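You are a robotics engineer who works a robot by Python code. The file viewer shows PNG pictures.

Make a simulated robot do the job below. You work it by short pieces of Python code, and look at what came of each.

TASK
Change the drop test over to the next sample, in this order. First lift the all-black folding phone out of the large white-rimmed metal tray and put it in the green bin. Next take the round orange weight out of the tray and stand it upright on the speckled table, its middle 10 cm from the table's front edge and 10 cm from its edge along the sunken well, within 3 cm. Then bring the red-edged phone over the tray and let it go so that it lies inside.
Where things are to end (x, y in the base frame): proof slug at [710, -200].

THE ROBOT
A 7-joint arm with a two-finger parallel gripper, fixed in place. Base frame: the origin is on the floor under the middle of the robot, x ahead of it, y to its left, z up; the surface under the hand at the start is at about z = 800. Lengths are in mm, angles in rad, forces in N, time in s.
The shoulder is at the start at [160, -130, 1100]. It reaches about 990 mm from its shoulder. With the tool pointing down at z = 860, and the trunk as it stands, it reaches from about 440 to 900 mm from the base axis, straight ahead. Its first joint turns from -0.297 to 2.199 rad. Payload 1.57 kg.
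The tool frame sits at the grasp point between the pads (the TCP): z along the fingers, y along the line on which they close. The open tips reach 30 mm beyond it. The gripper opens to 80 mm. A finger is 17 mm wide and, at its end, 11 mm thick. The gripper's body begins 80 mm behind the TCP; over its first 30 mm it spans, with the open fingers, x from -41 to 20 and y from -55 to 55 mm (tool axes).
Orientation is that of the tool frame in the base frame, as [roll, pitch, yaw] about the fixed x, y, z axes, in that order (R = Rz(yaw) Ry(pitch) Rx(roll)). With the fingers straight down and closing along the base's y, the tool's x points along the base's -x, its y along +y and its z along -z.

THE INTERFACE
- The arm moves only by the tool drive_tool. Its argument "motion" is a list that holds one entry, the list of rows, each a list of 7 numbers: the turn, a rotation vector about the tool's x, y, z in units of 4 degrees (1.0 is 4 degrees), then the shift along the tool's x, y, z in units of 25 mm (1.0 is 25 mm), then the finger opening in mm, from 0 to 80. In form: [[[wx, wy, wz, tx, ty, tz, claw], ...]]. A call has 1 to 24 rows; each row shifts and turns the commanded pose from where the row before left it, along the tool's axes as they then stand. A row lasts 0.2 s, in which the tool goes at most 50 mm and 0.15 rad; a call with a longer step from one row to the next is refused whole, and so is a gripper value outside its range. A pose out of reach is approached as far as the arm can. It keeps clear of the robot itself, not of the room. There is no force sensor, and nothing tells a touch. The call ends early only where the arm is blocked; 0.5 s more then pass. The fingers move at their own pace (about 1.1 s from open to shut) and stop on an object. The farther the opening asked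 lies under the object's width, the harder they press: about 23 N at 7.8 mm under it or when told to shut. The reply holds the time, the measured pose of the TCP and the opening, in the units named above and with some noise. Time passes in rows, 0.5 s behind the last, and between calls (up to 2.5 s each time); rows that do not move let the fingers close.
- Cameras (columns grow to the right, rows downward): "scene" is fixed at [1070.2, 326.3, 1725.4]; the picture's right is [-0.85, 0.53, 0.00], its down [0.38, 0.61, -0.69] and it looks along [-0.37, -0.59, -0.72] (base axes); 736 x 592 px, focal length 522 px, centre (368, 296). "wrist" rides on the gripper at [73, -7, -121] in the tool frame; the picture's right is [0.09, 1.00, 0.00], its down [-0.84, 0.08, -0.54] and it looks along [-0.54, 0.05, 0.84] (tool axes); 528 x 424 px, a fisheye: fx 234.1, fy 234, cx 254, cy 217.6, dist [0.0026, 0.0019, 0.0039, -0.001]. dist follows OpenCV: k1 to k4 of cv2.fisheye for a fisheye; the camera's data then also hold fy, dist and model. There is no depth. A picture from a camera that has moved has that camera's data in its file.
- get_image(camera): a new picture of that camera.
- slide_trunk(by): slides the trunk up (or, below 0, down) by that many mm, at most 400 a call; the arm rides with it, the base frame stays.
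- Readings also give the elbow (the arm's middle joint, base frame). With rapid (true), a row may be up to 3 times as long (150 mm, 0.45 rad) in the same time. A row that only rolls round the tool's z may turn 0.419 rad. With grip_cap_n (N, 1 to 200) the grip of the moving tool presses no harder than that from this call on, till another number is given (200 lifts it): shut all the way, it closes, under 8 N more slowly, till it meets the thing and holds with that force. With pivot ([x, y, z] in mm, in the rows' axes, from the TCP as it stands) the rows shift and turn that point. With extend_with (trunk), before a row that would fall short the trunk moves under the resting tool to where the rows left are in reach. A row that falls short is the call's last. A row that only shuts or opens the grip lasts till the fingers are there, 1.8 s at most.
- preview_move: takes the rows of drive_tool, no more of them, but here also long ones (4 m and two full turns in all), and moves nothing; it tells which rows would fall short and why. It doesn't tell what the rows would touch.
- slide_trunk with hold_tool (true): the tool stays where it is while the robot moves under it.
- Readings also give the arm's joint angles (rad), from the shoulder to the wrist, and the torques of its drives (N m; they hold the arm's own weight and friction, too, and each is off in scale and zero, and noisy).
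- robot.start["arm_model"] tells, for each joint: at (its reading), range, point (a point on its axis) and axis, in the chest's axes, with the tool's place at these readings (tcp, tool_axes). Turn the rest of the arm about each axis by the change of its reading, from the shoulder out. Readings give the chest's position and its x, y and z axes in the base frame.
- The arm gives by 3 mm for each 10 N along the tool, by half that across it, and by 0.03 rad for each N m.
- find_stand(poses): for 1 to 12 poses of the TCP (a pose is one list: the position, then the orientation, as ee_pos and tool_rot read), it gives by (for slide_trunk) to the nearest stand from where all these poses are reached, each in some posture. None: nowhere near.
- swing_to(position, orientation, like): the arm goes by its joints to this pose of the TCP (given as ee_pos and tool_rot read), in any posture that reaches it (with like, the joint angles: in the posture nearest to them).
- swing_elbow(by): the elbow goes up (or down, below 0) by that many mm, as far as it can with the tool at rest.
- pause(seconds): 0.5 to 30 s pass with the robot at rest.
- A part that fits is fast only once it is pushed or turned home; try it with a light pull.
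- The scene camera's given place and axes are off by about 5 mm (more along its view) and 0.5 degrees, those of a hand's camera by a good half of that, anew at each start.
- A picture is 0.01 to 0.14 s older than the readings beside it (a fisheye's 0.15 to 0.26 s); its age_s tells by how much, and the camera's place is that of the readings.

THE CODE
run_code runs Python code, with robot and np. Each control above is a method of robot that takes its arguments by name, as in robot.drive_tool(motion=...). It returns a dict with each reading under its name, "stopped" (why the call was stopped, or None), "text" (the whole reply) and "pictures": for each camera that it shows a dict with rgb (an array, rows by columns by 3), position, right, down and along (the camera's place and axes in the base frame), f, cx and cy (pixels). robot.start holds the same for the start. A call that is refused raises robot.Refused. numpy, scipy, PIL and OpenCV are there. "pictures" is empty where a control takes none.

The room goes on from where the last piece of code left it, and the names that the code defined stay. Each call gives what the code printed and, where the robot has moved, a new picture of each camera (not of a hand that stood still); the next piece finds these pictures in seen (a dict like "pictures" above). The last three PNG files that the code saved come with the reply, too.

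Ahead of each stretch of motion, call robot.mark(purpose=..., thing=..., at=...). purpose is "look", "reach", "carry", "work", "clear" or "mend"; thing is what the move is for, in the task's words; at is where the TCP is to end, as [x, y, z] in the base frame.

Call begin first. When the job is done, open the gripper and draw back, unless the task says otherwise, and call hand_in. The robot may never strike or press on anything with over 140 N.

Request:
begin()

```text
The code runs in /workdir/runs/start0.
t: 0.0
ee_pos: [709.9, -35.1, 1201.6]
tool_rot: [-3.141, 0.001, 3.141]
grip_width: 79.9
joint angles: [-0.171, 0.415, -0.002, 1.335, 0.0, 1.391, 0.171]
joint torques: [0.83, -20.2, -0.13, -9.1, 0.24, -0.11, -0.13]
elbow: [357.6, -93.4, 1451.1]
trunk travel left (down, up): [-675.0, 115.0]
chest position: [160.6, -0.7, 1099.2]
chest axes: [[1.0, 0.0002, -0.0005], [-0.0002, 1.0, -0.0003], [0.0005, 0.0003, 1.0]]
at 0 s; pictures: scene, wrist
```

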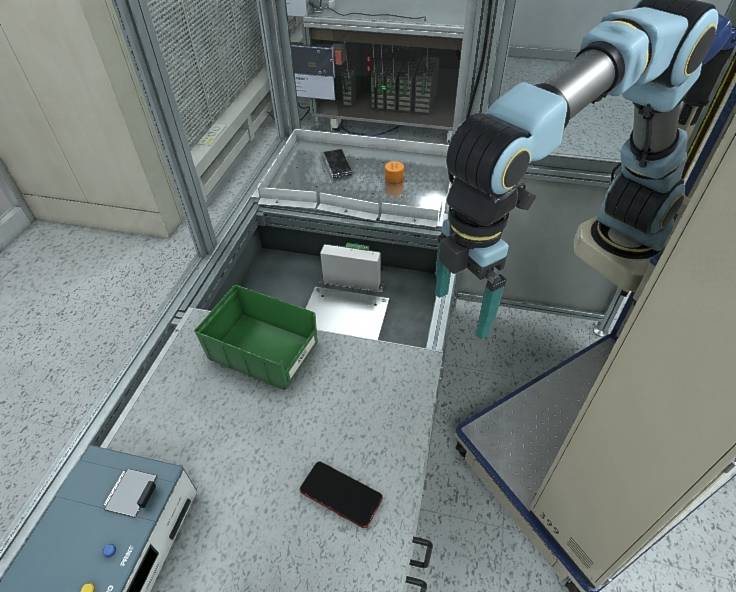

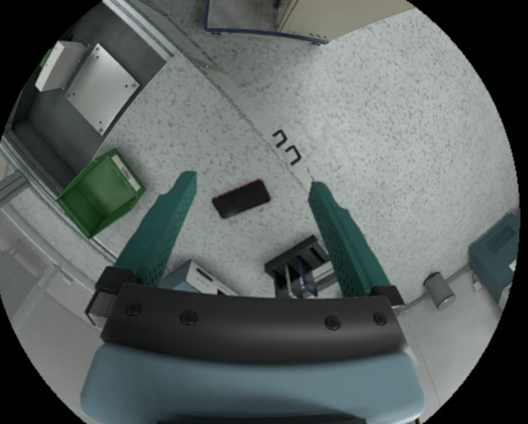

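```python
import cv2, json
from PIL import Image
s=robot.start
for k,v in s.items():
    if k not in('pictures','text'): print(k,v)
for c,p in s['pictures'].items():
    print(c,{k:v for k,v in p.items() if k!='rgb'})
def crop(p,box,sc,name):
    im=Image.fromarray(np.asarray(p['rgb']).astype(np.uint8)).crop(box)
    im=im.resize((im.width*sc,im.height*sc),Image.BICUBIC); im.save(name)
p0=s['pictures']
crop(p0['scene'],(240,100,480,250),5,'a.png')
crop(p0['scene'],(160,200,480,420),4,'b.png')
crop(p0['wrist'],(0,0,528,424),2,'c.png')
```

```text
stopped None
t 0.0
ee_pos [709.9, -35.1, 1201.6]
tool_rot [-3.141, 0.001, 3.141]
grip_width 79.9
joint angles [-0.171, 0.415, -0.002, 1.335, 0.0, 1.391, 0.171]
joint torques [0.83, -20.2, -0.13, -9.1, 0.24, -0.11, -0.13]
elbow [357.6, -93.4, 1451.1]
trunk travel left (down, up) [-675.0, 115.0]
chest position [160.6, -0.7, 1099.2]
chest axes [[1.0, 0.0002, -0.0005], [-0.0002, 1.0, -0.0003], [0.0005, 0.0003, 1.0]]
arm_model {'at': [-0.17174, 0.41539, -0.0014, 1.33483, 0.00035, 1.39138, 0.17034], 'range': [[-0.2618, 2.16421], [-0.31416, 2.70526], [-2.56563, 2.56563], [0.03491, 2.56563], [-2.86234, 2.86234], [-2.00713, 2.00713], [-3.00197, 3.00197]], 'point': [[-0.5, -130.3, -99.6], [-0.6, -130.3, 0.4], [47.4, -122.0, 111.0], [194.6, -96.6, 353.3], [312.3, -76.3, 371.4], [547.8, -35.8, 328.2], [547.9, -35.8, 258.2]], 'axis': [[0.0005, 0.0003, -1.0], [-0.1708, 0.9853, 0.0002], [0.3971, 0.0687, 0.9152], [-0.1695, 0.9855, -0.0004], [0.9698, 0.1667, -0.178], [-0.1695, 0.9855, -0.0001], [0.0005, 0.0, -1.0]], 'slides': [False, False, False, False, False, False, False], 'tcp': [548.0, -35.8, 103.2], 'tool_axes': [[-1.0, 0.0, -0.0005], [0.0, 1.0, 0.0], [0.0005, 0.0, -1.0]]}
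scene {'position': array([1070.2,  326.3, 1725.4]), 'right': array([-0.8496,  0.5274,  0.    ]), 'down': array([ 0.3798,  0.6119, -0.6938]), 'along': array([-0.3659, -0.5894, -0.7202]), 'f': 522.3, 'cx': 368.0, 'cy': 296.0, 'age_s': 0.05}
wrist {'position': array([ 634.5,  -41.4, 1323.8]), 'right': array([-9.300e-02,  9.956e-01, -2.000e-04]), 'down': array([0.8378, 0.0783, 0.5403]), 'along': array([ 0.5379,  0.0501, -0.8415]), 'f': 234.1, 'cx': 254.0, 'cy': 217.6, 'fy': 234.0, 'dist': array([ 0.0026,  0.0019,  0.0039, -0.001 ]), 'model': 'fisheye', 'age_s': 0.178}
at 0 s; pictures: a.png, b.png, c.png
```

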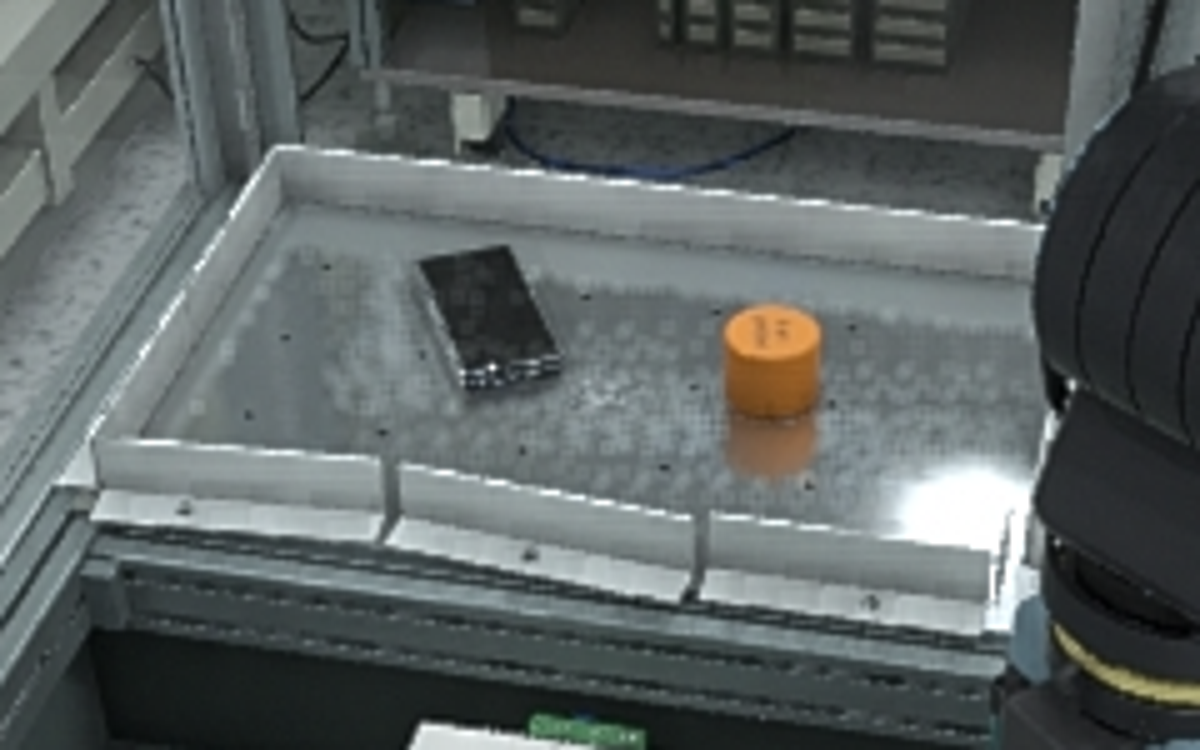

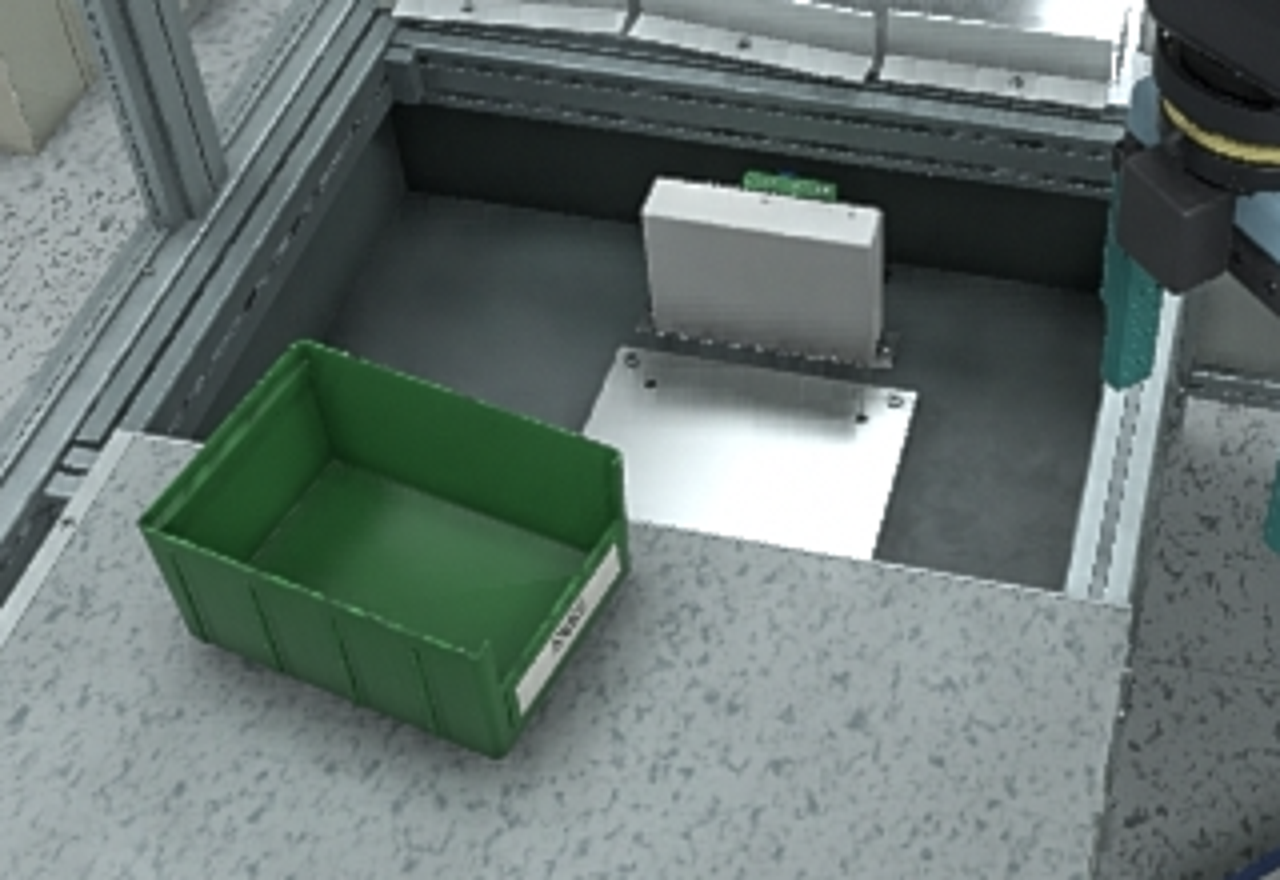

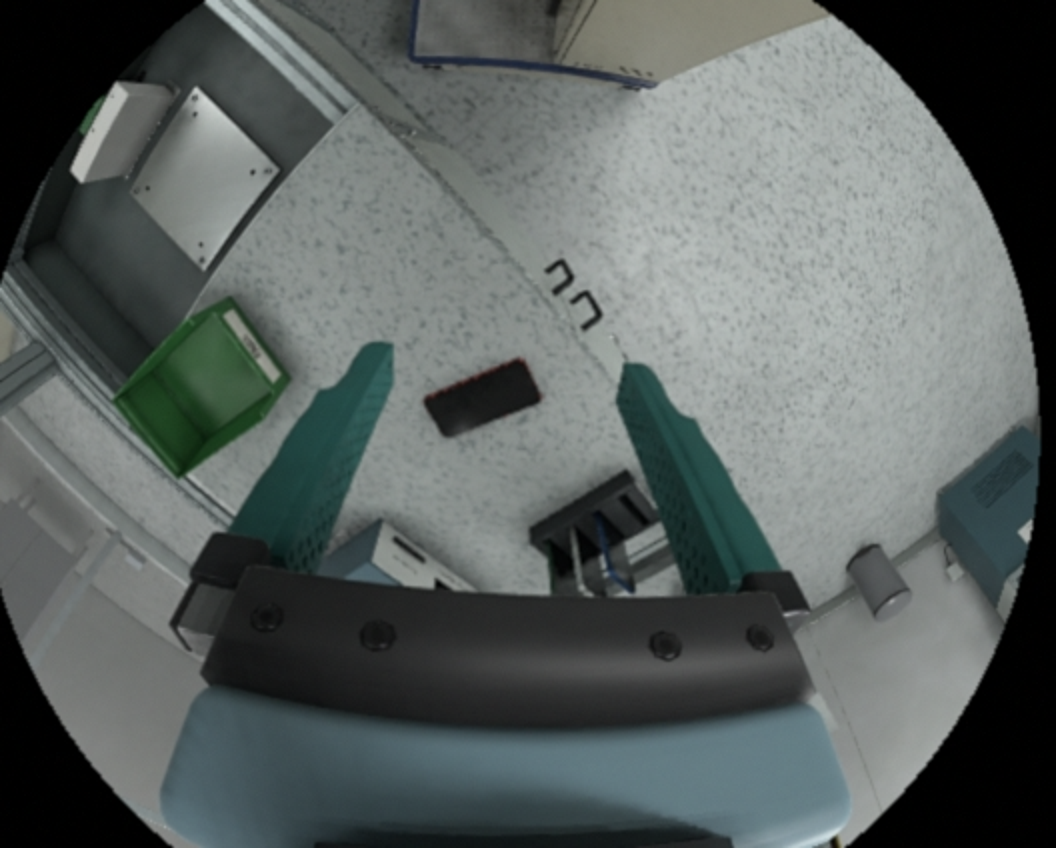

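```python
from scipy.spatial.transform import Rotation as Rot
np.set_printoptions(precision=1,suppress=True)
def ray(p,u,v):
    if p.get('model')=='fisheye':
        K=np.array([[p['f'],0,p['cx']],[0,p['fy'],p['cy']],[0,0,1.]])
        x=(u-p['cx'])/p['f']; y=(v-p['cy'])/p['fy']; td=np.hypot(x,y); k=p['dist']; t=td
        for _ in range(20): t=td/(1+k[0]*t**2+k[1]*t**4+k[2]*t**6+k[3]*t**8)
        a=np.array([np.sin(t)*x/max(td,1e-9),np.sin(t)*y/max(td,1e-9),np.cos(t)])
    else:
        a=np.array([(u-p['cx'])/p['f'],(v-p['cy'])/p['f'],1.])
    d=a[0]*np.array(p['right'])+a[1]*np.array(p['down'])+a[2]*np.array(p['along'])
    return np.array(p['position'],float),d/np.linalg.norm(d)
def onz(p,u,v,z):
    o,d=ray(p,u,v); return o+d*(z-o[2])/d[2]
def proj(p,X):
    X=np.atleast_2d(X)-np.array(p['position']); a=np.stack([X@np.array(p[k]) for k in('right','down','along')],1)
    if p.get('model')=='fisheye':
        r=np.hypot(a[:,0],a[:,1]); t=np.arctan2(r,a[:,2]); k=p['dist']; td=t*(1+k[0]*t**2+k[1]*t**4+k[2]*t**6+k[3]*t**8)
        return np.stack([p['cx']+p['f']*td*a[:,0]/np.maximum(r,1e-9),p['cy']+p['fy']*td*a[:,1]/np.maximum(r,1e-9)],1)
    return np.stack([p['cx']+p['f']*a[:,0]/a[:,2],p['cy']+p['f']*a[:,1]/a[:,2]],1)
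def tri(*obs):
    A=np.zeros((3,3));b=np.zeros(3);rs=[]
    for p,u,v in obs:
        o,d=ray(p,u,v);M=np.eye(3)-np.outer(d,d);A+=M;b+=M@o;rs.append((o,M))
    X=np.linalg.solve(A,b); return X,[round(float(np.linalg.norm(M@(X-o))),1) for o,M in rs]
S=p0['scene'];W=p0['wrist']
print('table corner',tri((S,442,351),(W,179,51.5)))
for n,a,b in [('red1',(319,461),(212,200)),('red2',(383,494),(261.5,179)),('red3',(368,527),(271,199.5)),('red4',(300,490),(223,218.5))]:
    print(n,tri((S,*a),(W,*b)), onz(S,*a,808))
print('bin far-left rim',tri((S,235.5,285.5),(W,57,200)))
print('bin near-left rim',tri((S,195,331),(W,90,238)))
for n,uv in dict(tc=(442,351),tl=(190,308),front=(410,580),).items(): print(n,onz(S,*uv,800))
for z in (760,800,840):
    print(z)
    for n,uv in dict(slugbase=(394.5,179),phone=(338,164),trayFL=(260,199),trayBL=(297,141),trayFR=(438,220)).items(): print(n,onz(S,*uv,z))
```

```text
table corner (array([ 564.7, -194.3,  821.6]), [7.9, 7.9])
red1 (array([ 912. , -112.7,  817. ]), [7.9, 7.9]) [ 907.9 -108.8  808. ]
red2 (array([845.9,   2.7, 815.3]), [7.6, 7.6]) [840.4   6.9 808. ]
red3 (array([898.8,  34.1, 811.7]), [9.7, 9.7]) [893.4  41.6 808. ]
red4 (array([966.4, -84. , 812.9]), [8.3, 8.3]) [963.  -77.8 808. ]
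bin far-left rim (array([ 887.9, -522.7,  915.4]), [3.8, 3.8])
bin near-left rim (array([1006.8, -451.4,  906.5]), [3.9, 3.9])
tc [ 549.6 -198.9  800. ]
tl [ 985.2 -622.9  800. ]
front [878.2 145.6 800. ]
760
slugbase [ 225.6 -869.7  760. ]
phone [  338.3 -1045.7   760. ]
trayFL [ 644.5 -999.5  760. ]
trayBL [  388.6 -1255.5   760. ]
trayFR [ 236.1 -621.2  760. ]
800
slugbase [ 260.6 -820.2  800. ]
phone [ 368.6 -988.9  800. ]
trayFL [ 662.1 -944.5  800. ]
trayBL [  416.8 -1190.    800. ]
trayFR [ 270.7 -581.9  800. ]
840
slugbase [ 295.6 -770.6  840. ]
phone [ 398.9 -932.   840. ]
trayFL [ 679.8 -889.6  840. ]
trayBL [  445.1 -1124.4   840. ]
trayFR [ 305.2 -542.7  840. ]
at 0 s; pictures: none, as the robot has not moved
```

```python
def avg(cam,n=6):
    ps=[robot.get_image(camera=cam)['pictures'][cam] for _ in range(n)]
    p=dict(ps[-1]); p['rgb']=np.mean([q['rgb'].astype(float) for q in ps],0).round().astype(np.uint8)
    for k in('position','right','down','along'): p[k]=np.mean([q[k] for q in ps],0)
    return p
S0=avg('scene');W0=avg('wrist')
crop(S0,(0,0,736,592),2,'a.png')
crop(S0,(400,0,700,380),3,'b.png')
crop(S0,(300,130,420,210),10,'c.png')
```

```text
at 0 s; pictures: a.png, b.png, c.png
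```

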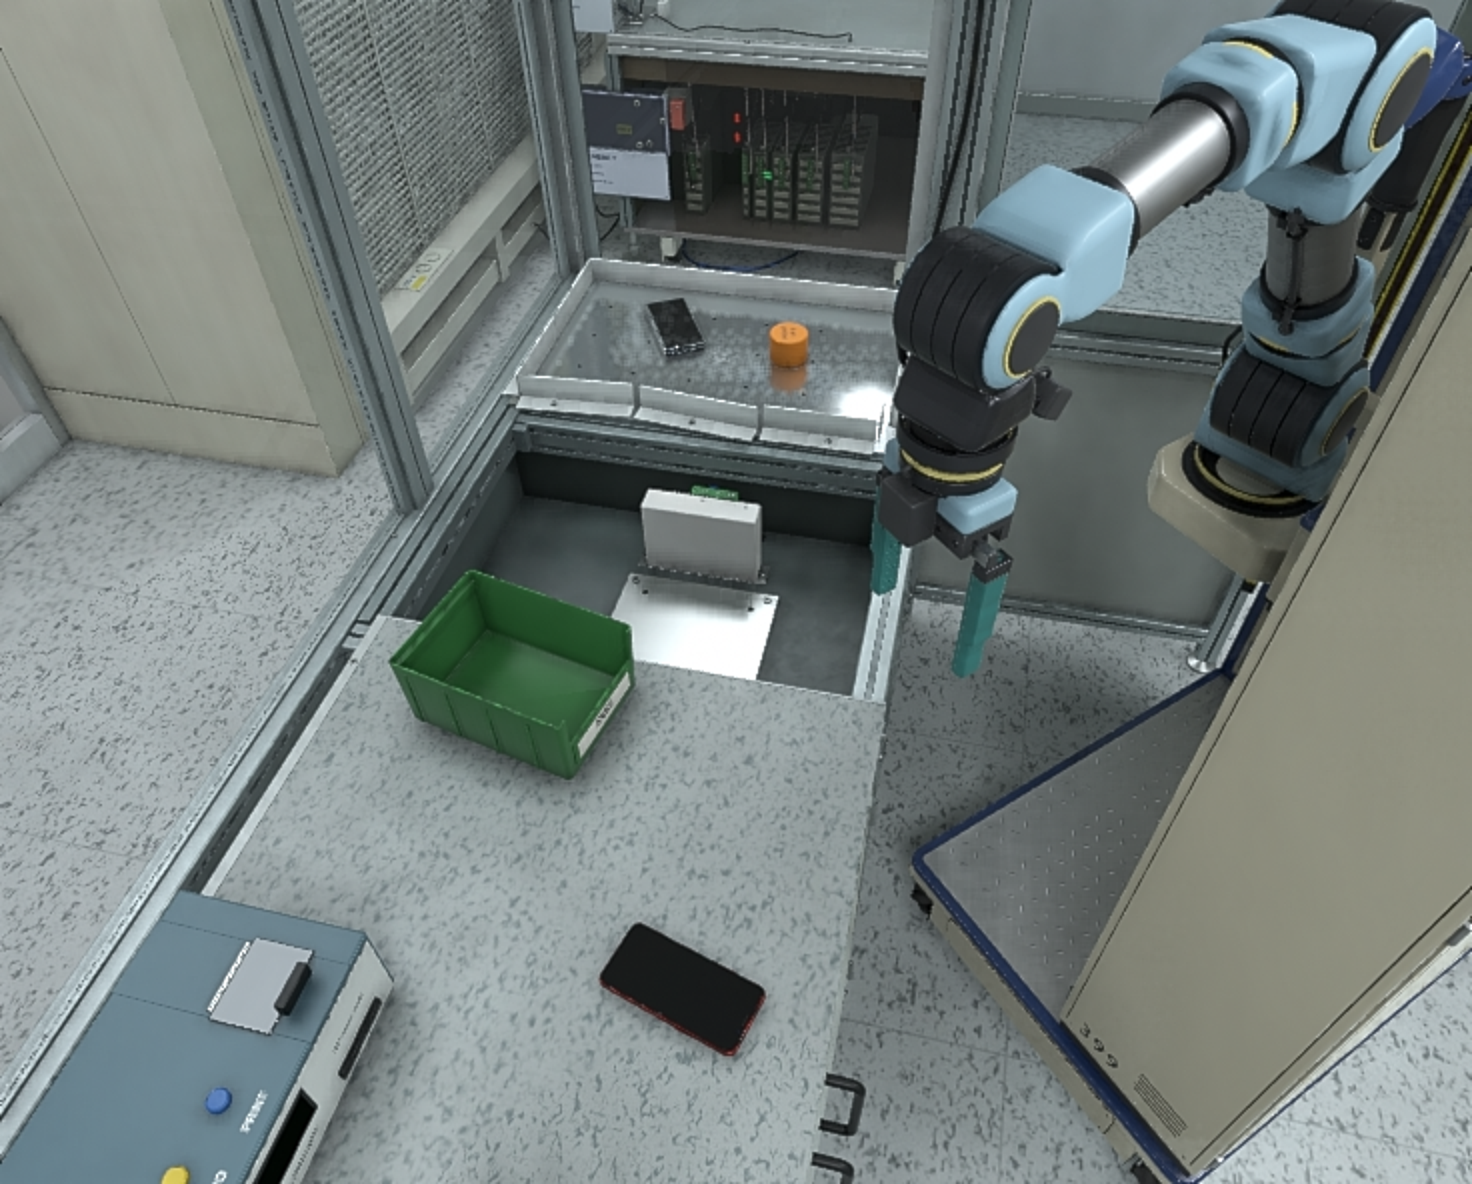

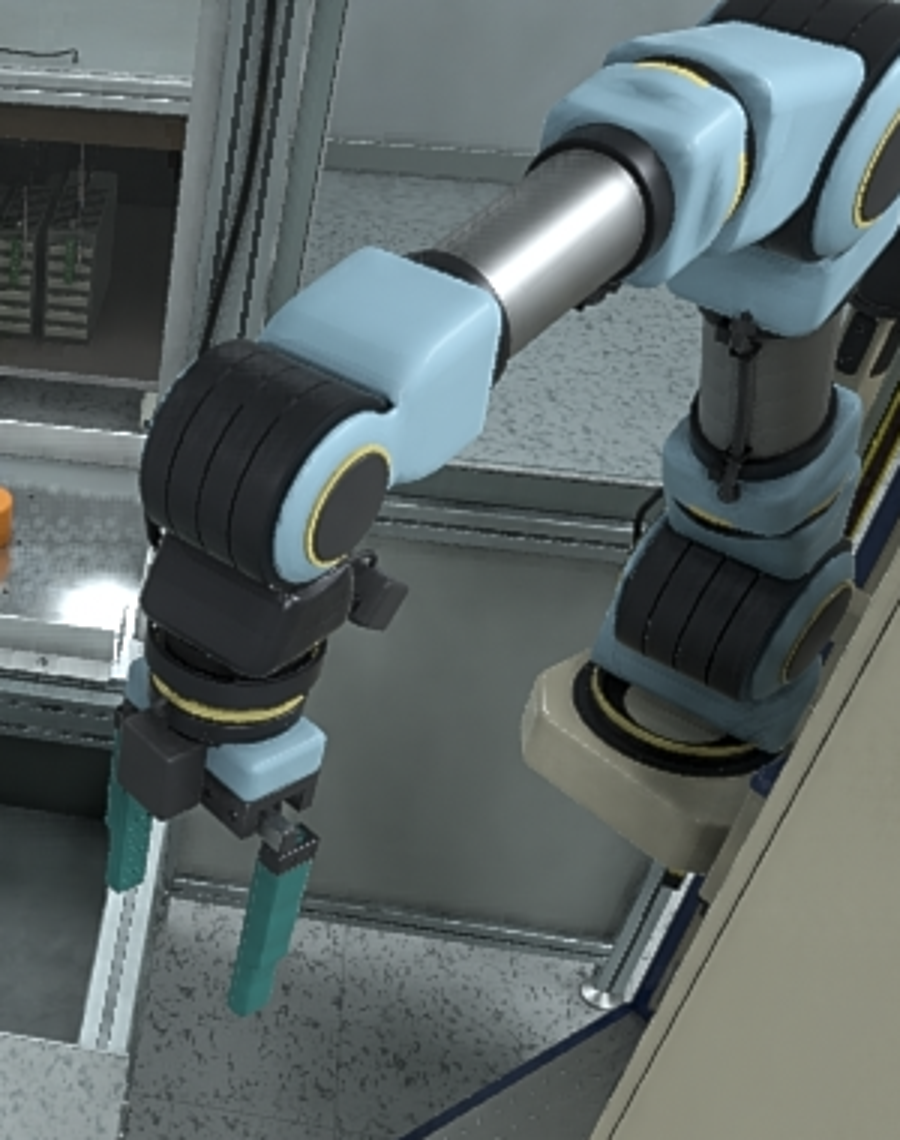

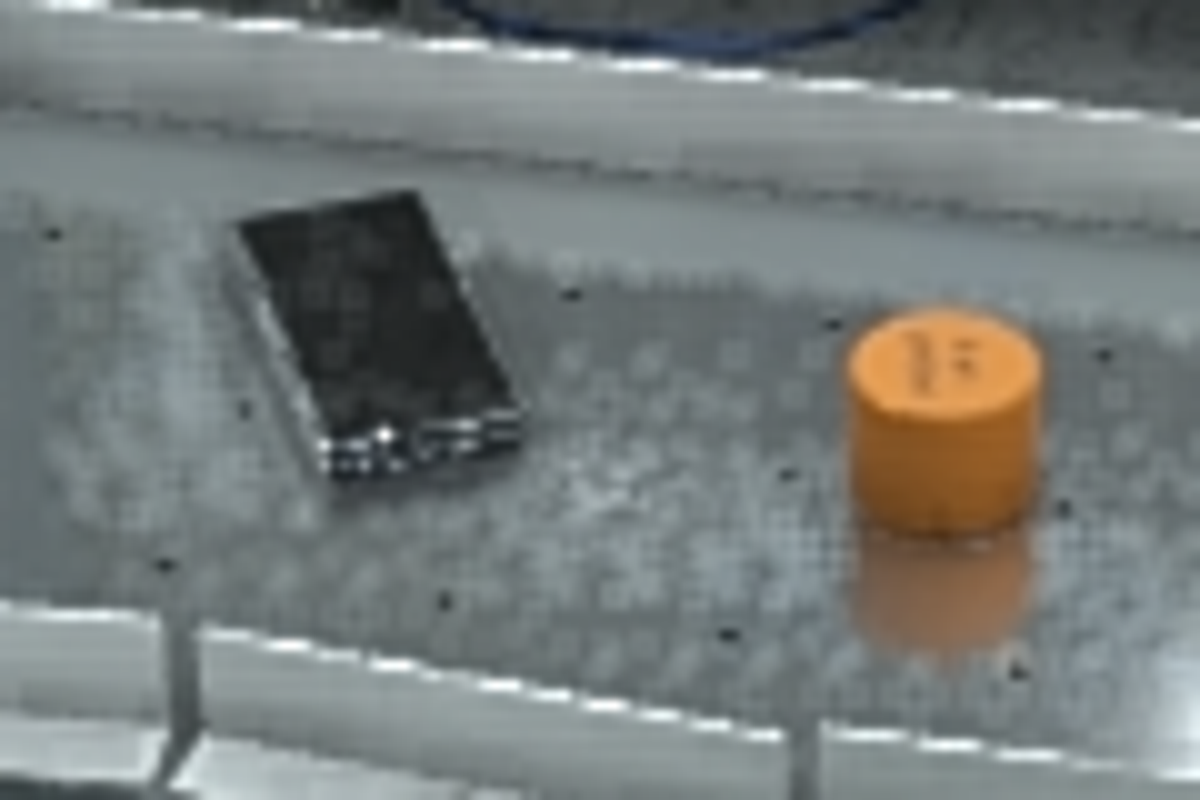

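```python
C=np.array([560,-198.]); 
ea=np.array([-0.69,-0.724]); eb=np.array([0.724,-0.69])
def ab(X): return np.array([(X[:2]-C)@ea,(X[:2]-C)@eb,X[2]])
for n,uv,z in [('doorfoot',(600,332),0),('doorbotL',(457,296),100),('doorbotR',(604,319),100),('doormidL',(530,170),800),('doormidR',(612,176),800),('postL',(208,254),800),('postBL',(288,135),800),('postBR',(458,150),800),('plat corner',(458,430),150)]:
    X=onz(S0,*uv,z);print(n,X,ab(X))
# finger tips
tcp=np.array(s['ee_pos'])
for y in(-45,45): print(proj(S0,tcp+[0,y,-30]),proj(W0,tcp+[0,y,-30]))
crop(S0,(420,250,520,350),10,'a.png')
crop(W0,(0,0,264,260),4,'b.png')
```

```text
doorfoot [-540.8 -376.8    0. ] [ 889.  -673.6    0. ]
doorbotL [ -82.3 -801.1  100. ] [879.8 -48.9 100. ]
doorbotR [-516.9 -375.5  100. ] [ 871.6 -657.2  100. ]
doormidL [-136.8 -633.6  800. ] [ 796.1 -203.9  800. ]
doormidR [-332.5 -471.7  800. ] [ 814.  -457.3  800. ]
postL [ 880.5 -788.2  800. ] [206.1 639.3 800. ]
postBL [  425.3 -1243.3   800. ] [849.7 623.7 800. ]
postBR [ -17.3 -851.1  800. ] [871.2  32.6 800. ]
plat corner [ 342.6 -272.7  150. ] [ 204.1 -105.9  150. ]
[[430.2 295.1]] [[191.9 187.5]]
[[469.4 335.2]] [[312.9 197.5]]
at 0 s; pictures: a.png, b.png
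```

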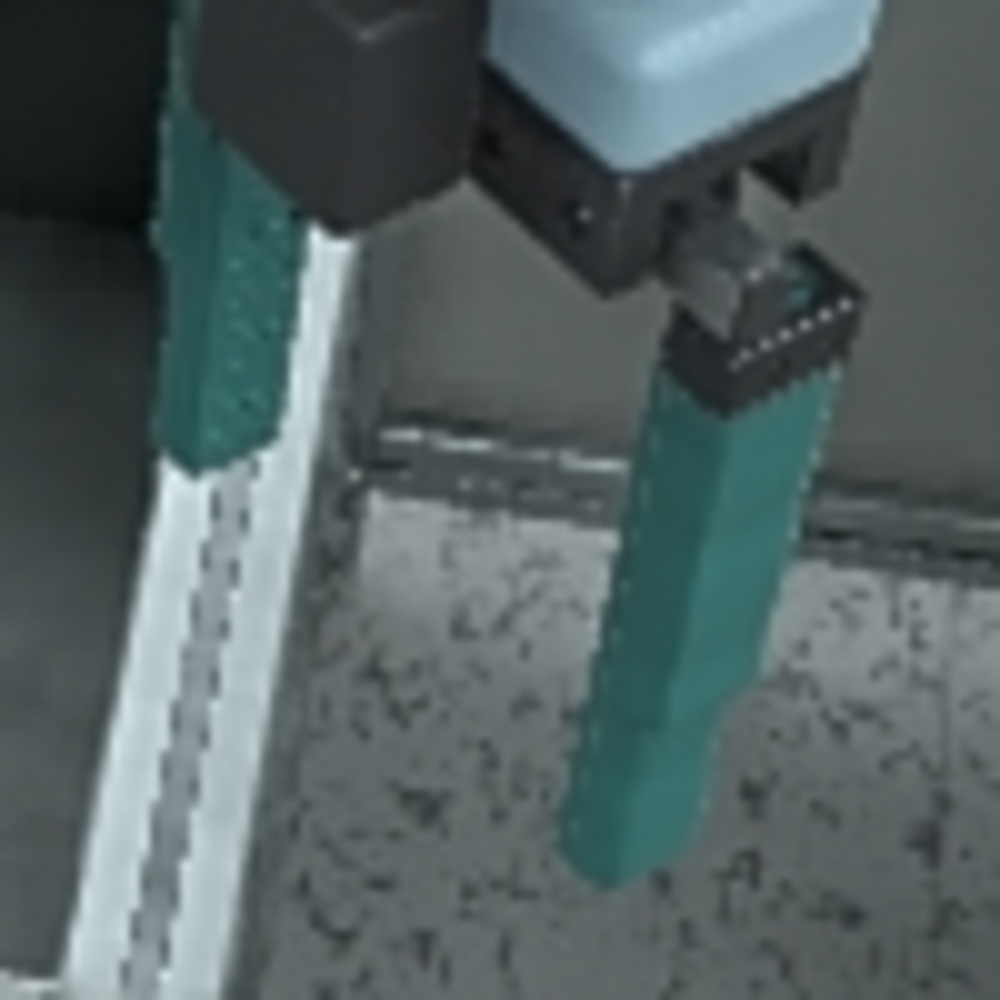

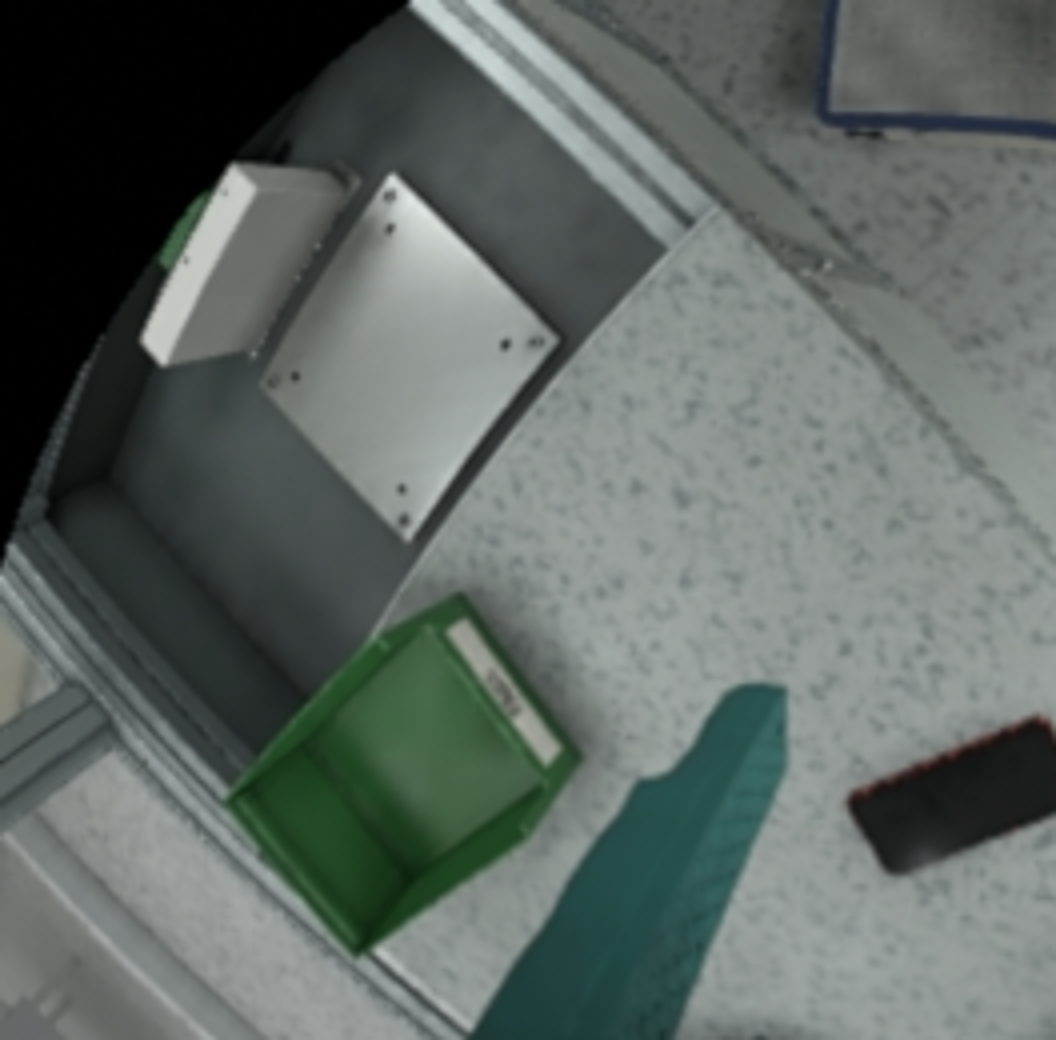

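```python
def top(p,z,x0,x1,y0,y1,res=1.0):
    xs=np.arange(x1,x0,-res); ys=np.arange(y1,y0,-res)
    X,Y=np.meshgrid(xs,ys,indexing='ij')
    uv=proj(p,np.stack([X.ravel(),Y.ravel(),np.full(X.size,z)],1)).reshape(*X.shape,2).astype(np.float32)
    return cv2.remap(np.asarray(p['rgb']).astype(np.uint8),uv[...,0],uv[...,1],cv2.INTER_CUBIC)
A=top(S0,800,500,1150,-650,250);B=top(W0,800,500,1150,-650,250)
Image.fromarray(np.vstack([A,B])).save('a.png')
crop(S0,(280,440,400,540),9,'b.png')
crop(W0,(170,150,340,240),7,'c.png')
```

```text
at 0 s; pictures: a.png, b.png, c.png
```

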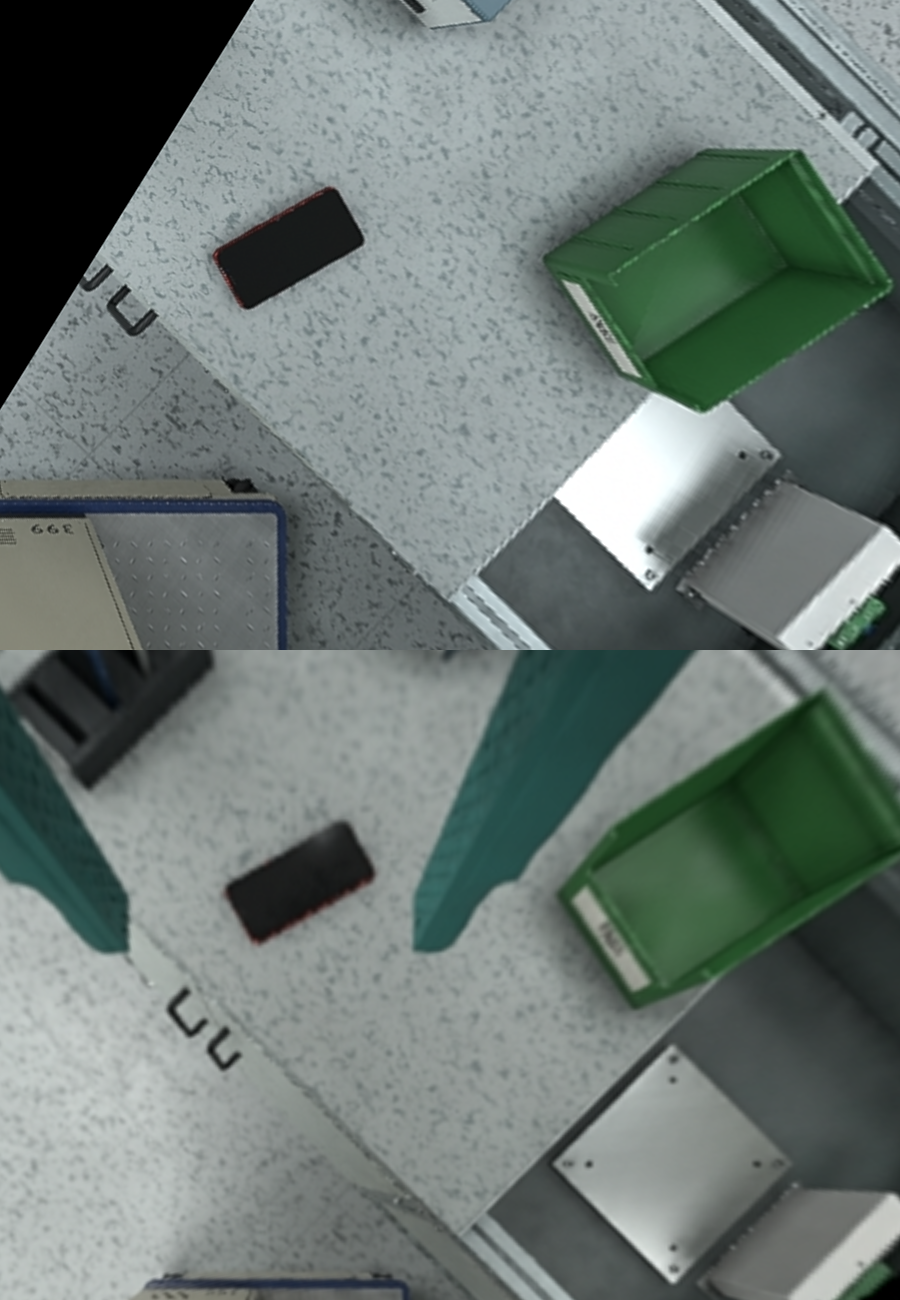

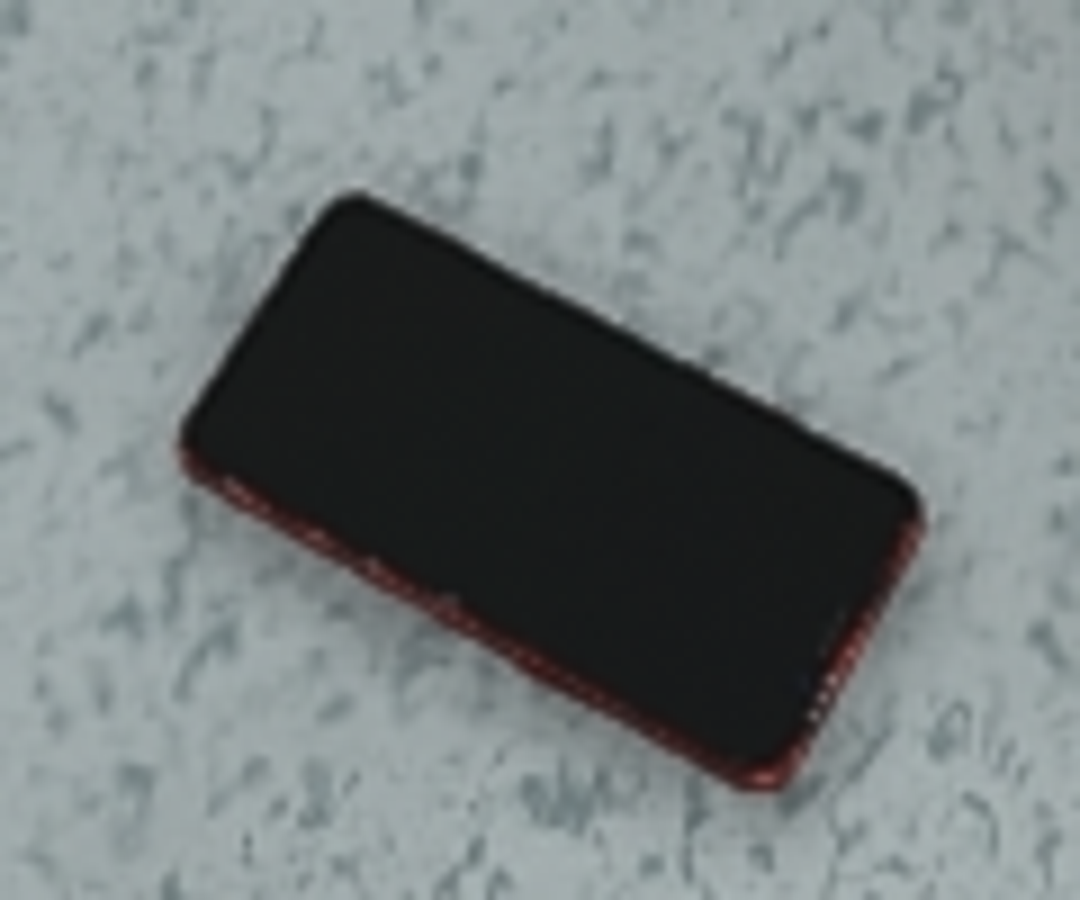

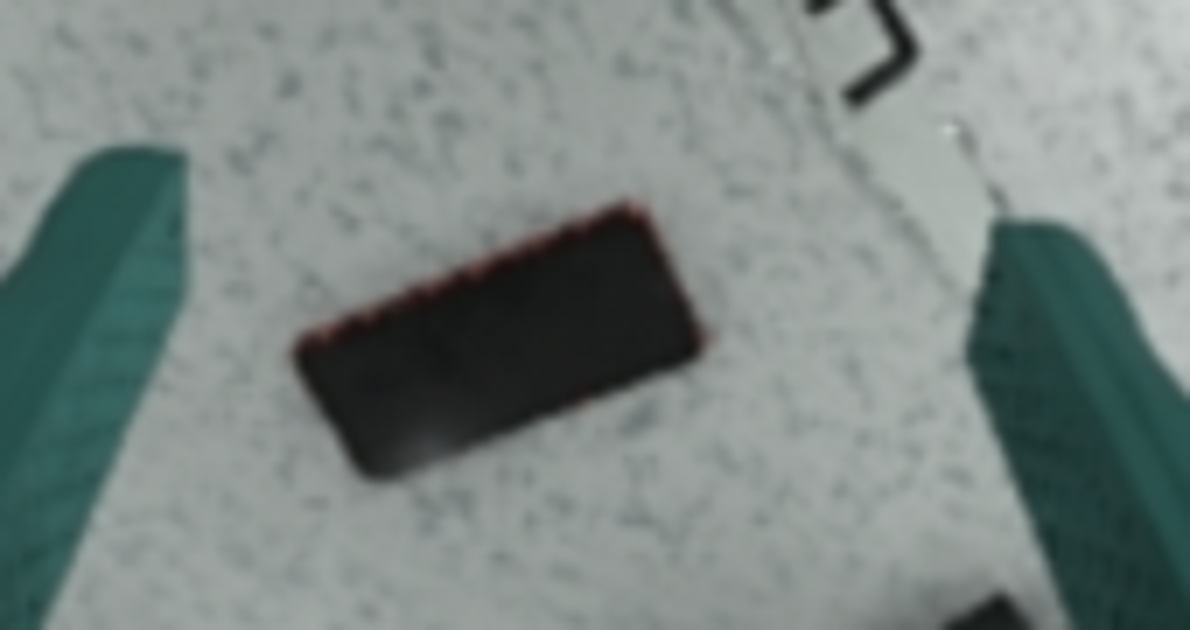

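```python
from scipy.optimize import least_squares
def hp(im):
    g=cv2.cvtColor(im,cv2.COLOR_RGB2GRAY).astype(np.float32)
    return cv2.GaussianBlur(g,(0,0),1.8)-cv2.GaussianBlur(g,(0,0),7)
def match(pA,pB,z,x0,x1,y0,y1,step=35,h=25,sr=35,thr=0.55,ok=None):
    a=hp(top(pA,z,x0,x1,y0,y1));b=hp(top(pB,z,x0,x1,y0,y1));out=[]
    for i in range(h+sr,a.shape[0]-h-sr,step):
        for j in range(h+sr,a.shape[1]-h-sr,step):
            XA=np.array([x1-i,y1-j,z],float)
            if ok and not ok(XA): continue
            t=a[i-h:i+h+1,j-h:j+h+1]
            if t.std()<0.5 or np.abs(t).max()>22: continue
            r=cv2.matchTemplate(b[i-h-sr:i+h+sr+1,j-h-sr:j+h+sr+1],t,cv2.TM_CCOEFF_NORMED)
            _,m,_,(jj,ii)=cv2.minMaxLoc(r)
            if m>thr and 0<ii<2*sr and 0<jj<2*sr:
                di=(r[ii-1,jj]-r[ii+1,jj])/(2*(r[ii-1,jj]-2*m+r[ii+1,jj]));dj=(r[ii,jj-1]-r[ii,jj+1])/(2*(r[ii,jj-1]-2*m+r[ii,jj+1]))
                XB=XA-[ii+di-sr,jj+dj-sr,0]
                out.append((XA,XB,m,proj(pA,XA)[0],proj(pB,XB)[0]))
    return out
ontable=lambda X: ab(X)[0]<-35 and 35<ab(X)[1]<560
M0=match(S0,W0,800,480,1200,-650,250,ok=ontable)
for m in M0: print(m[0],m[1]-m[0],round(m[2],2))
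```

```text
[1140.  -55.  800.] [ 12.4 -14.4   0. ] 0.83
[1140.  -90.  800.] [ 12.6 -14.8   0. ] 0.85
[1105.  -55.  800.] [ 12.2 -14.3   0. ] 0.83
[1105.  -90.  800.] [ 12.7 -14.3   0. ] 0.81
[1105. -125.  800.] [ 12.9 -14.7   0. ] 0.8
[1070.  -55.  800.] [ 12.3 -14.2   0. ] 0.85
[1070.  -90.  800.] [ 12.4 -14.2   0. ] 0.82
[1070. -125.  800.] [ 12.7 -14.2   0. ] 0.81
[1070. -160.  800.] [ 12.7 -14.8   0. ] 0.77
[1035. -125.  800.] [ 12.7 -14.    0. ] 0.84
[1035. -160.  800.] [ 13.1 -14.4   0. ] 0.82
[1000.  -55.  800.] [ 12.3 -13.7   0. ] 0.81
[1000.  -90.  800.] [ 12.6 -13.6   0. ] 0.81
[1000. -125.  800.] [ 12.7 -13.9   0. ] 0.84
[1000. -160.  800.] [ 13.1 -13.5   0. ] 0.56
[965.  50. 800.] [ 12. -13.   0.] 0.86
[965.  15. 800.] [ 12.1 -13.    0. ] 0.84
[ 930. -370.  800.] [7.3 3.5 0. ] 0.6
[ 860. -265.  800.] [ 13.3 -13.8   0. ] 0.89
[ 825. -265.  800.] [ 13.3 -13.6   0. ] 0.92
[790. -20. 800.] [ 13.  -12.2   0. ] 0.96
[ 790. -300.  800.] [ 13.7 -13.2   0. ] 0.9
[755. -55. 800.] [ 13.2 -12.    0. ] 0.96
[755. -90. 800.] [ 13.3 -12.1   0. ] 0.96
[ 755. -125.  800.] [ 13.4 -12.1   0. ] 0.94
[ 755. -300.  800.] [ 13.7 -13.    0. ] 0.95
[ 755. -335.  800.] [ 13.9 -13.1   0. ] 0.94
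[720. -90. 800.] [ 13.4 -11.9   0. ] 0.96
[ 720. -125.  800.] [ 13.6 -11.8   0. ] 0.96
[ 720. -300.  800.] [ 13.8 -12.6   0. ] 0.94
[ 685. -125.  800.] [ 13.7 -11.7   0. ] 0.97
[ 685. -230.  800.] [ 13.9 -11.9   0. ] 0.97
[ 685. -265.  800.] [ 14.  -12.1   0. ] 0.95
[ 650. -160.  800.] [ 14.  -11.4   0. ] 0.95
[ 650. -195.  800.] [ 14.2 -11.6   0. ] 0.95
[ 650. -230.  800.] [ 14.1 -11.7   0. ] 0.96
[ 615. -195.  800.] [ 14.6 -11.    0. ] 0.95
at 0 s; pictures: none, as the robot has not moved
```

```python
def fix(p,c):
    q=dict(p); B=np.stack([p['right'],p['down'],p['along']],1).astype(float)
    u_,_,v_=np.linalg.svd(B);B=u_@v_
    B2=B@Rot.from_rotvec(np.radians(c[3:6])).as_matrix()
    q['position']=np.array(p['position'])+B@c[:3]; q['right'],q['down'],q['along']=B2.T; return q
G0=[m for m in M0 if m[2]>0.75]
def res(x):
    Sx=fix(S0,x[:6]);Wx=fix(W0,x[6:12]);z=x[12];r=[]
    for m in G0: r+=list((onz(Sx,*m[3],z)-onz(Wx,*m[4],z))[:2]/0.4)
    r+=list((proj(Sx,tcp+[0,-45.5,-30])[0]-[441.3,293.5])/1.2)+list((proj(Sx,tcp+[0,45.5,-30])[0]-[482,334.5])/1.2)
    r+=list(x[:3]/5)+list(x[3:6]/.5)+list(x[6:9]/2.7)+list(x[9:12]/.28)+[(z-800)/5]
    return np.array(r)
f=least_squares(res,np.r_[np.zeros(12),800]);x=f.x
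print(np.round(x,2).tolist(),np.round(f.fun[-17:],1),f.cost)
cS=x[:6];cW=x[6:12]
Sc=fix(S0,cS);Wc=fix(W0,cW)
print('corner',onz(Sc,442,351,x[12]),onz(Wc,179,51.5,x[12]))
for z in (780,800,820):
    print(z)
    for n,uv in dict(slugbase=(394,177.5),phone=(337.5,164),trayFL=(260,199),trayBL=(297,141),trayFR=(438,220)).items(): print(n,onz(Sc,*uv,z))
for n,a,b in [('plateA',(317,287),(65,96)),('plateB',(389,298),(97.5,43)),('boxA',(324,245),(35,85)),('boxB',(380,260),(62,42)),('binFL',(235.5,285.5),(57,200)),('binNL',(195,331),(90,238)),('binNR',(282,361),(131,207)),('binFR',(315,312.5),(95.5,161)),('wellcorner',(257,211),(9,129))]:
    print(n,tri((Sc,*a),(Wc,*b)))
Image.fromarray(top(Sc,800,-50,1150,-1350,250,1.2)).save('a.png')
```

```text
[-5.44, -5.05, 0.47, -0.41, -0.75, 0.51, -0.96, 2.19, 3.53, -0.21, 0.31, 0.07, 797.53] [-0.5  0.4 -0.7 -0.  -1.1 -1.   0.1 -0.8 -1.5  1.  -0.4  0.8  1.3 -0.7
  1.1  0.2 -0.5] 8.784329368438229
corner [ 570.5 -207.5  797.5] [ 571.3 -206.1  797.5]
780
slugbase [ 268.7 -853.1  780. ]
phone [  381.6 -1019.9   780. ]
trayFL [ 675.9 -980.1  780. ]
trayBL [  428.8 -1225.1   780. ]
trayFR [ 281.8 -603.6  780. ]
800
slugbase [ 285.7 -828.4  800. ]
phone [ 396.1 -991.7  800. ]
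trayFL [ 684.3 -952.7  800. ]
trayBL [  442.4 -1192.5   800. ]
trayFR [ 298.5 -584.2  800. ]
820
slugbase [ 302.6 -803.7  820. ]
phone [ 410.7 -963.4  820. ]
trayFL [ 692.6 -925.3  820. ]
trayBL [  455.9 -1160.    820. ]
trayFR [ 315.2 -564.7  820. ]
plateA (array([ 646.4, -691.8,  628.7]), [1.1, 1.1])
plateB (array([ 483.6, -551. ,  613.2]), [0.4, 0.4])
boxA (array([ 585.3, -745.5,  724.1]), [0.6, 0.6])
boxB (array([ 469.8, -623.2,  705.4]), [3.4, 3.4])
binFL (array([ 904. , -544.1,  898.3]), [1.2, 1.2])
binNL (array([1024.9, -467. ,  893.9]), [2.0, 2.0])
binNR (array([ 905.7, -295.7,  902.2]), [0.1, 0.1])
binFR (array([ 793.4, -368.9,  906.2]), [1.3, 1.3])
wellcorner (array([ 708.8, -928.8,  758.4]), [17.9, 17.9])
at 0 s; pictures: a.png
```

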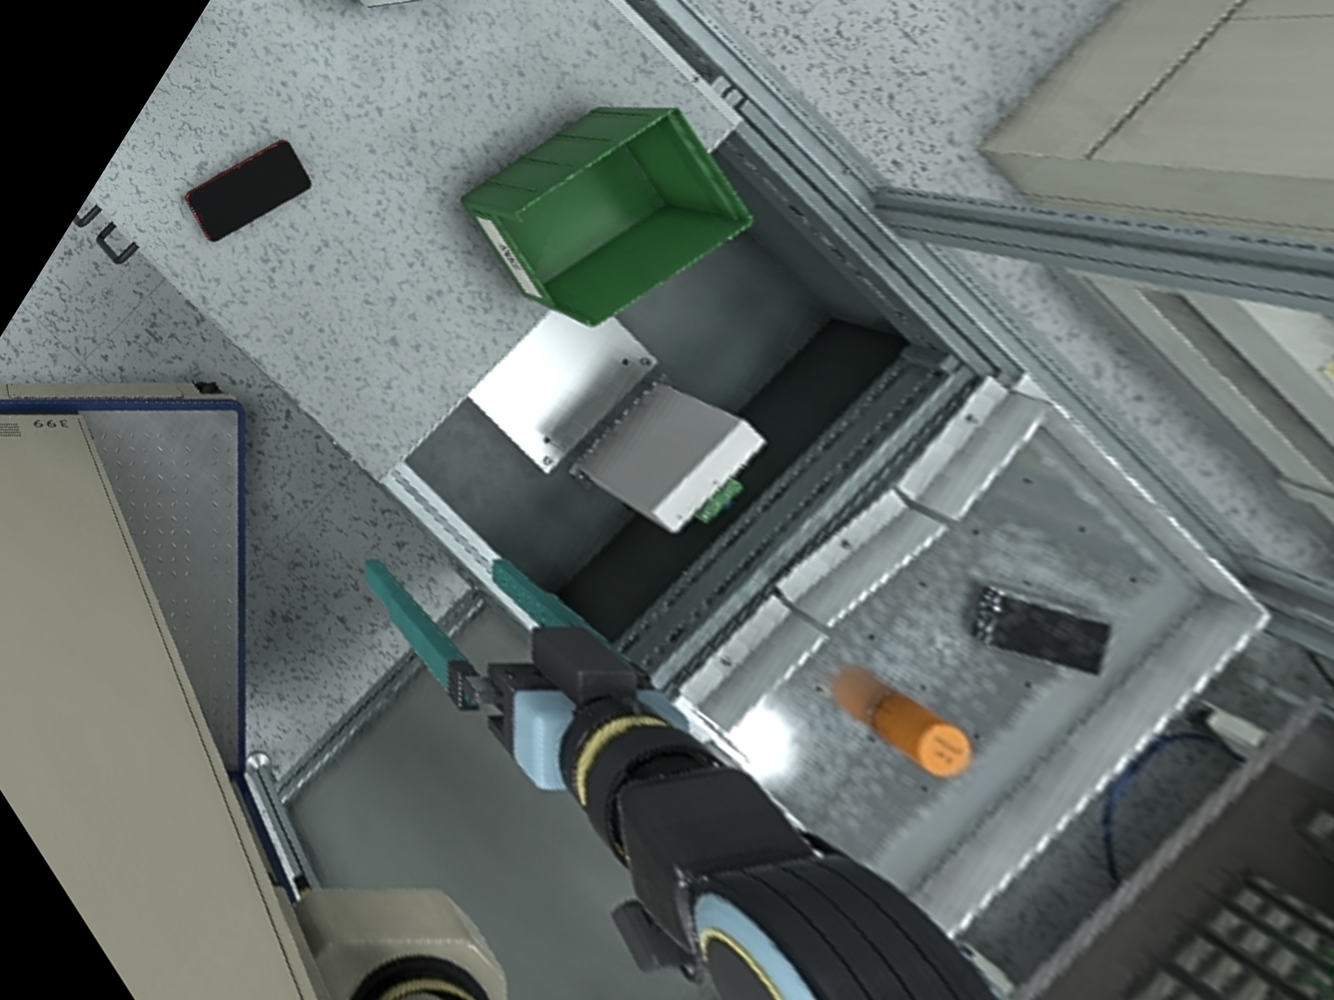

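```python
def Rtool(head,tilt):
    h=np.radians(head);t=np.radians(tilt);d=np.array([np.cos(h),np.sin(h),0])
    z=np.sin(t)*d+[0,0,-np.cos(t)];x=-np.cos(t)*d+[0,0,-np.sin(t)]
    return np.stack([x,np.cross(z,x),z],1)
def rpy(R): return Rot.from_matrix(R).as_euler('xyz').tolist()
cmd=dict(p=np.array([710,-35,1201.6]),R=Rtool(0,0),g=80.)
def plan(wps,vmax=46,wmax=0.135,acc=16,blend=60,vend=None):
    # wps: list of (pos,R,grip[,vmax]); corners are rounded; returns rows and poses
    P=[cmd['p']]+[np.array(w[0],float) for w in wps];Rs=[cmd['R']]+[w[1] for w in wps];Gs=[cmd['g']]+[w[2] for w in wps]
    V=[w[3] if len(w)>3 else vmax for w in wps]
    ps=[];qs=[];gs=[];vs=[]
    for i in range(len(wps)):
        rv=Rot.from_matrix(Rs[i].T@Rs[i+1]).as_rotvec();L=max(np.linalg.norm(P[i+1]-P[i]),np.linalg.norm(rv)*vmax/wmax,1)
        n=int(np.ceil(L))
        for t in np.arange(n)/n:
            ps.append(P[i]+t*(P[i+1]-P[i]));qs.append(Rot.from_matrix(Rs[i]@Rot.from_rotvec(rv*t).as_matrix()).as_quat());gs.append(Gs[i]+t*(Gs[i+1]-Gs[i]));vs.append(V[i])
    ps.append(P[-1]);qs.append(Rot.from_matrix(Rs[-1]).as_quat());gs.append(Gs[-1]);vs.append(V[-1])
    qs=np.array(qs)
    for i in range(1,len(qs)):
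        if qs[i]@qs[i-1]<0: qs[i]*=-1
    D=np.c_[ps,qs];N=len(D);E=D.copy()
    for i in range(N):
        h=min(blend,i,N-1-i);E[i]=D[i-h:i+h+1].mean(0)
    v=np.array(vs,float);v[0]=v[-1]=min(acc/3,v[0],v[-1])
    for i in range(1,N): v[i]=min(v[i],np.sqrt(v[i-1]**2+2*acc))
    for i in range(N-2,-1,-1): v[i]=min(v[i],np.sqrt(v[i+1]**2+2*acc))
    T=np.r_[0,np.cumsum(2/(v[1:]+v[:-1]))];n=int(np.ceil(T[-1]))
    idx=np.interp(np.arange(1,n+1)*T[-1]/n,T,np.arange(N))
    rows=[];poses=[];p=cmd['p'];R=cmd['R']
    for k in idx:
        e=np.array([np.interp(k,np.arange(N),E[:,c]) for c in range(7)]);g=float(np.interp(k,np.arange(N),gs))
        R2=Rot.from_quat(e[3:]).as_matrix()
        rows.append([*(np.degrees(Rot.from_matrix(R.T@R2).as_rotvec())/4).tolist(),*(R.T@(e[:3]-p)/25).tolist(),g]);p=e[:3];R=R2;poses.append((p,R,g))
    return rows,poses
last=None
def run(rows,poses,**kw):
    global last
    for i in range(0,len(rows),24):
        last=robot.drive_tool(motion=[rows[i:i+24]],**kw)
        p,R,g=poses[min(i+24,len(rows))-1];cmd.update(p=p,R=R,g=g)
        if last['stopped']: print('STOPPED',last['text']);break
    Rm=Rot.from_euler('xyz',last['tool_rot']).as_matrix()
    print('t',last['t'],'pos',last['ee_pos'],'err',np.array(last['ee_pos'])-cmd['p'],'rot err deg',np.degrees(Rot.from_matrix(cmd['R'].T@Rm).as_rotvec()),'grip',last['grip_width'])
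    print('q',last['joint angles'],'tau',last['joint torques'],'elbow',last['elbow'],'chest',last['chest position'])
    return last
for t in (35,40,45,50):
    R=Rtool(-106,t);P=np.array([396,-992,806])-R[:,2]*25
    print(t,robot.find_stand(poses=[[*P.tolist(),*rpy(R)]])['text'])
rows,poses=plan([([450,-800,1010],Rtool(-106,30),80)]);print(len(rows))
print(robot.preview_move(motion=[rows])['text'])
print('lip',tri((Sc,316.5,333),(Wc,115.5,149)),tri((Sc,287,375),(Wc,145.5,189)))
crop(S0,(185,275,335,395),8,'a.png');crop(W0,(45,135,165,250),8,'b.png')
```

```text
35 by: None
40 by: None
45 by: None
50 by: None
21
every row is in reach
lip (array([ 793.3, -367.3,  830.9]), [8.4, 8.4]) (array([ 897.5, -294.8,  836. ]), [10.4, 10.4])
at 0 s; pictures: scene, wrist, a.png, b.png
```

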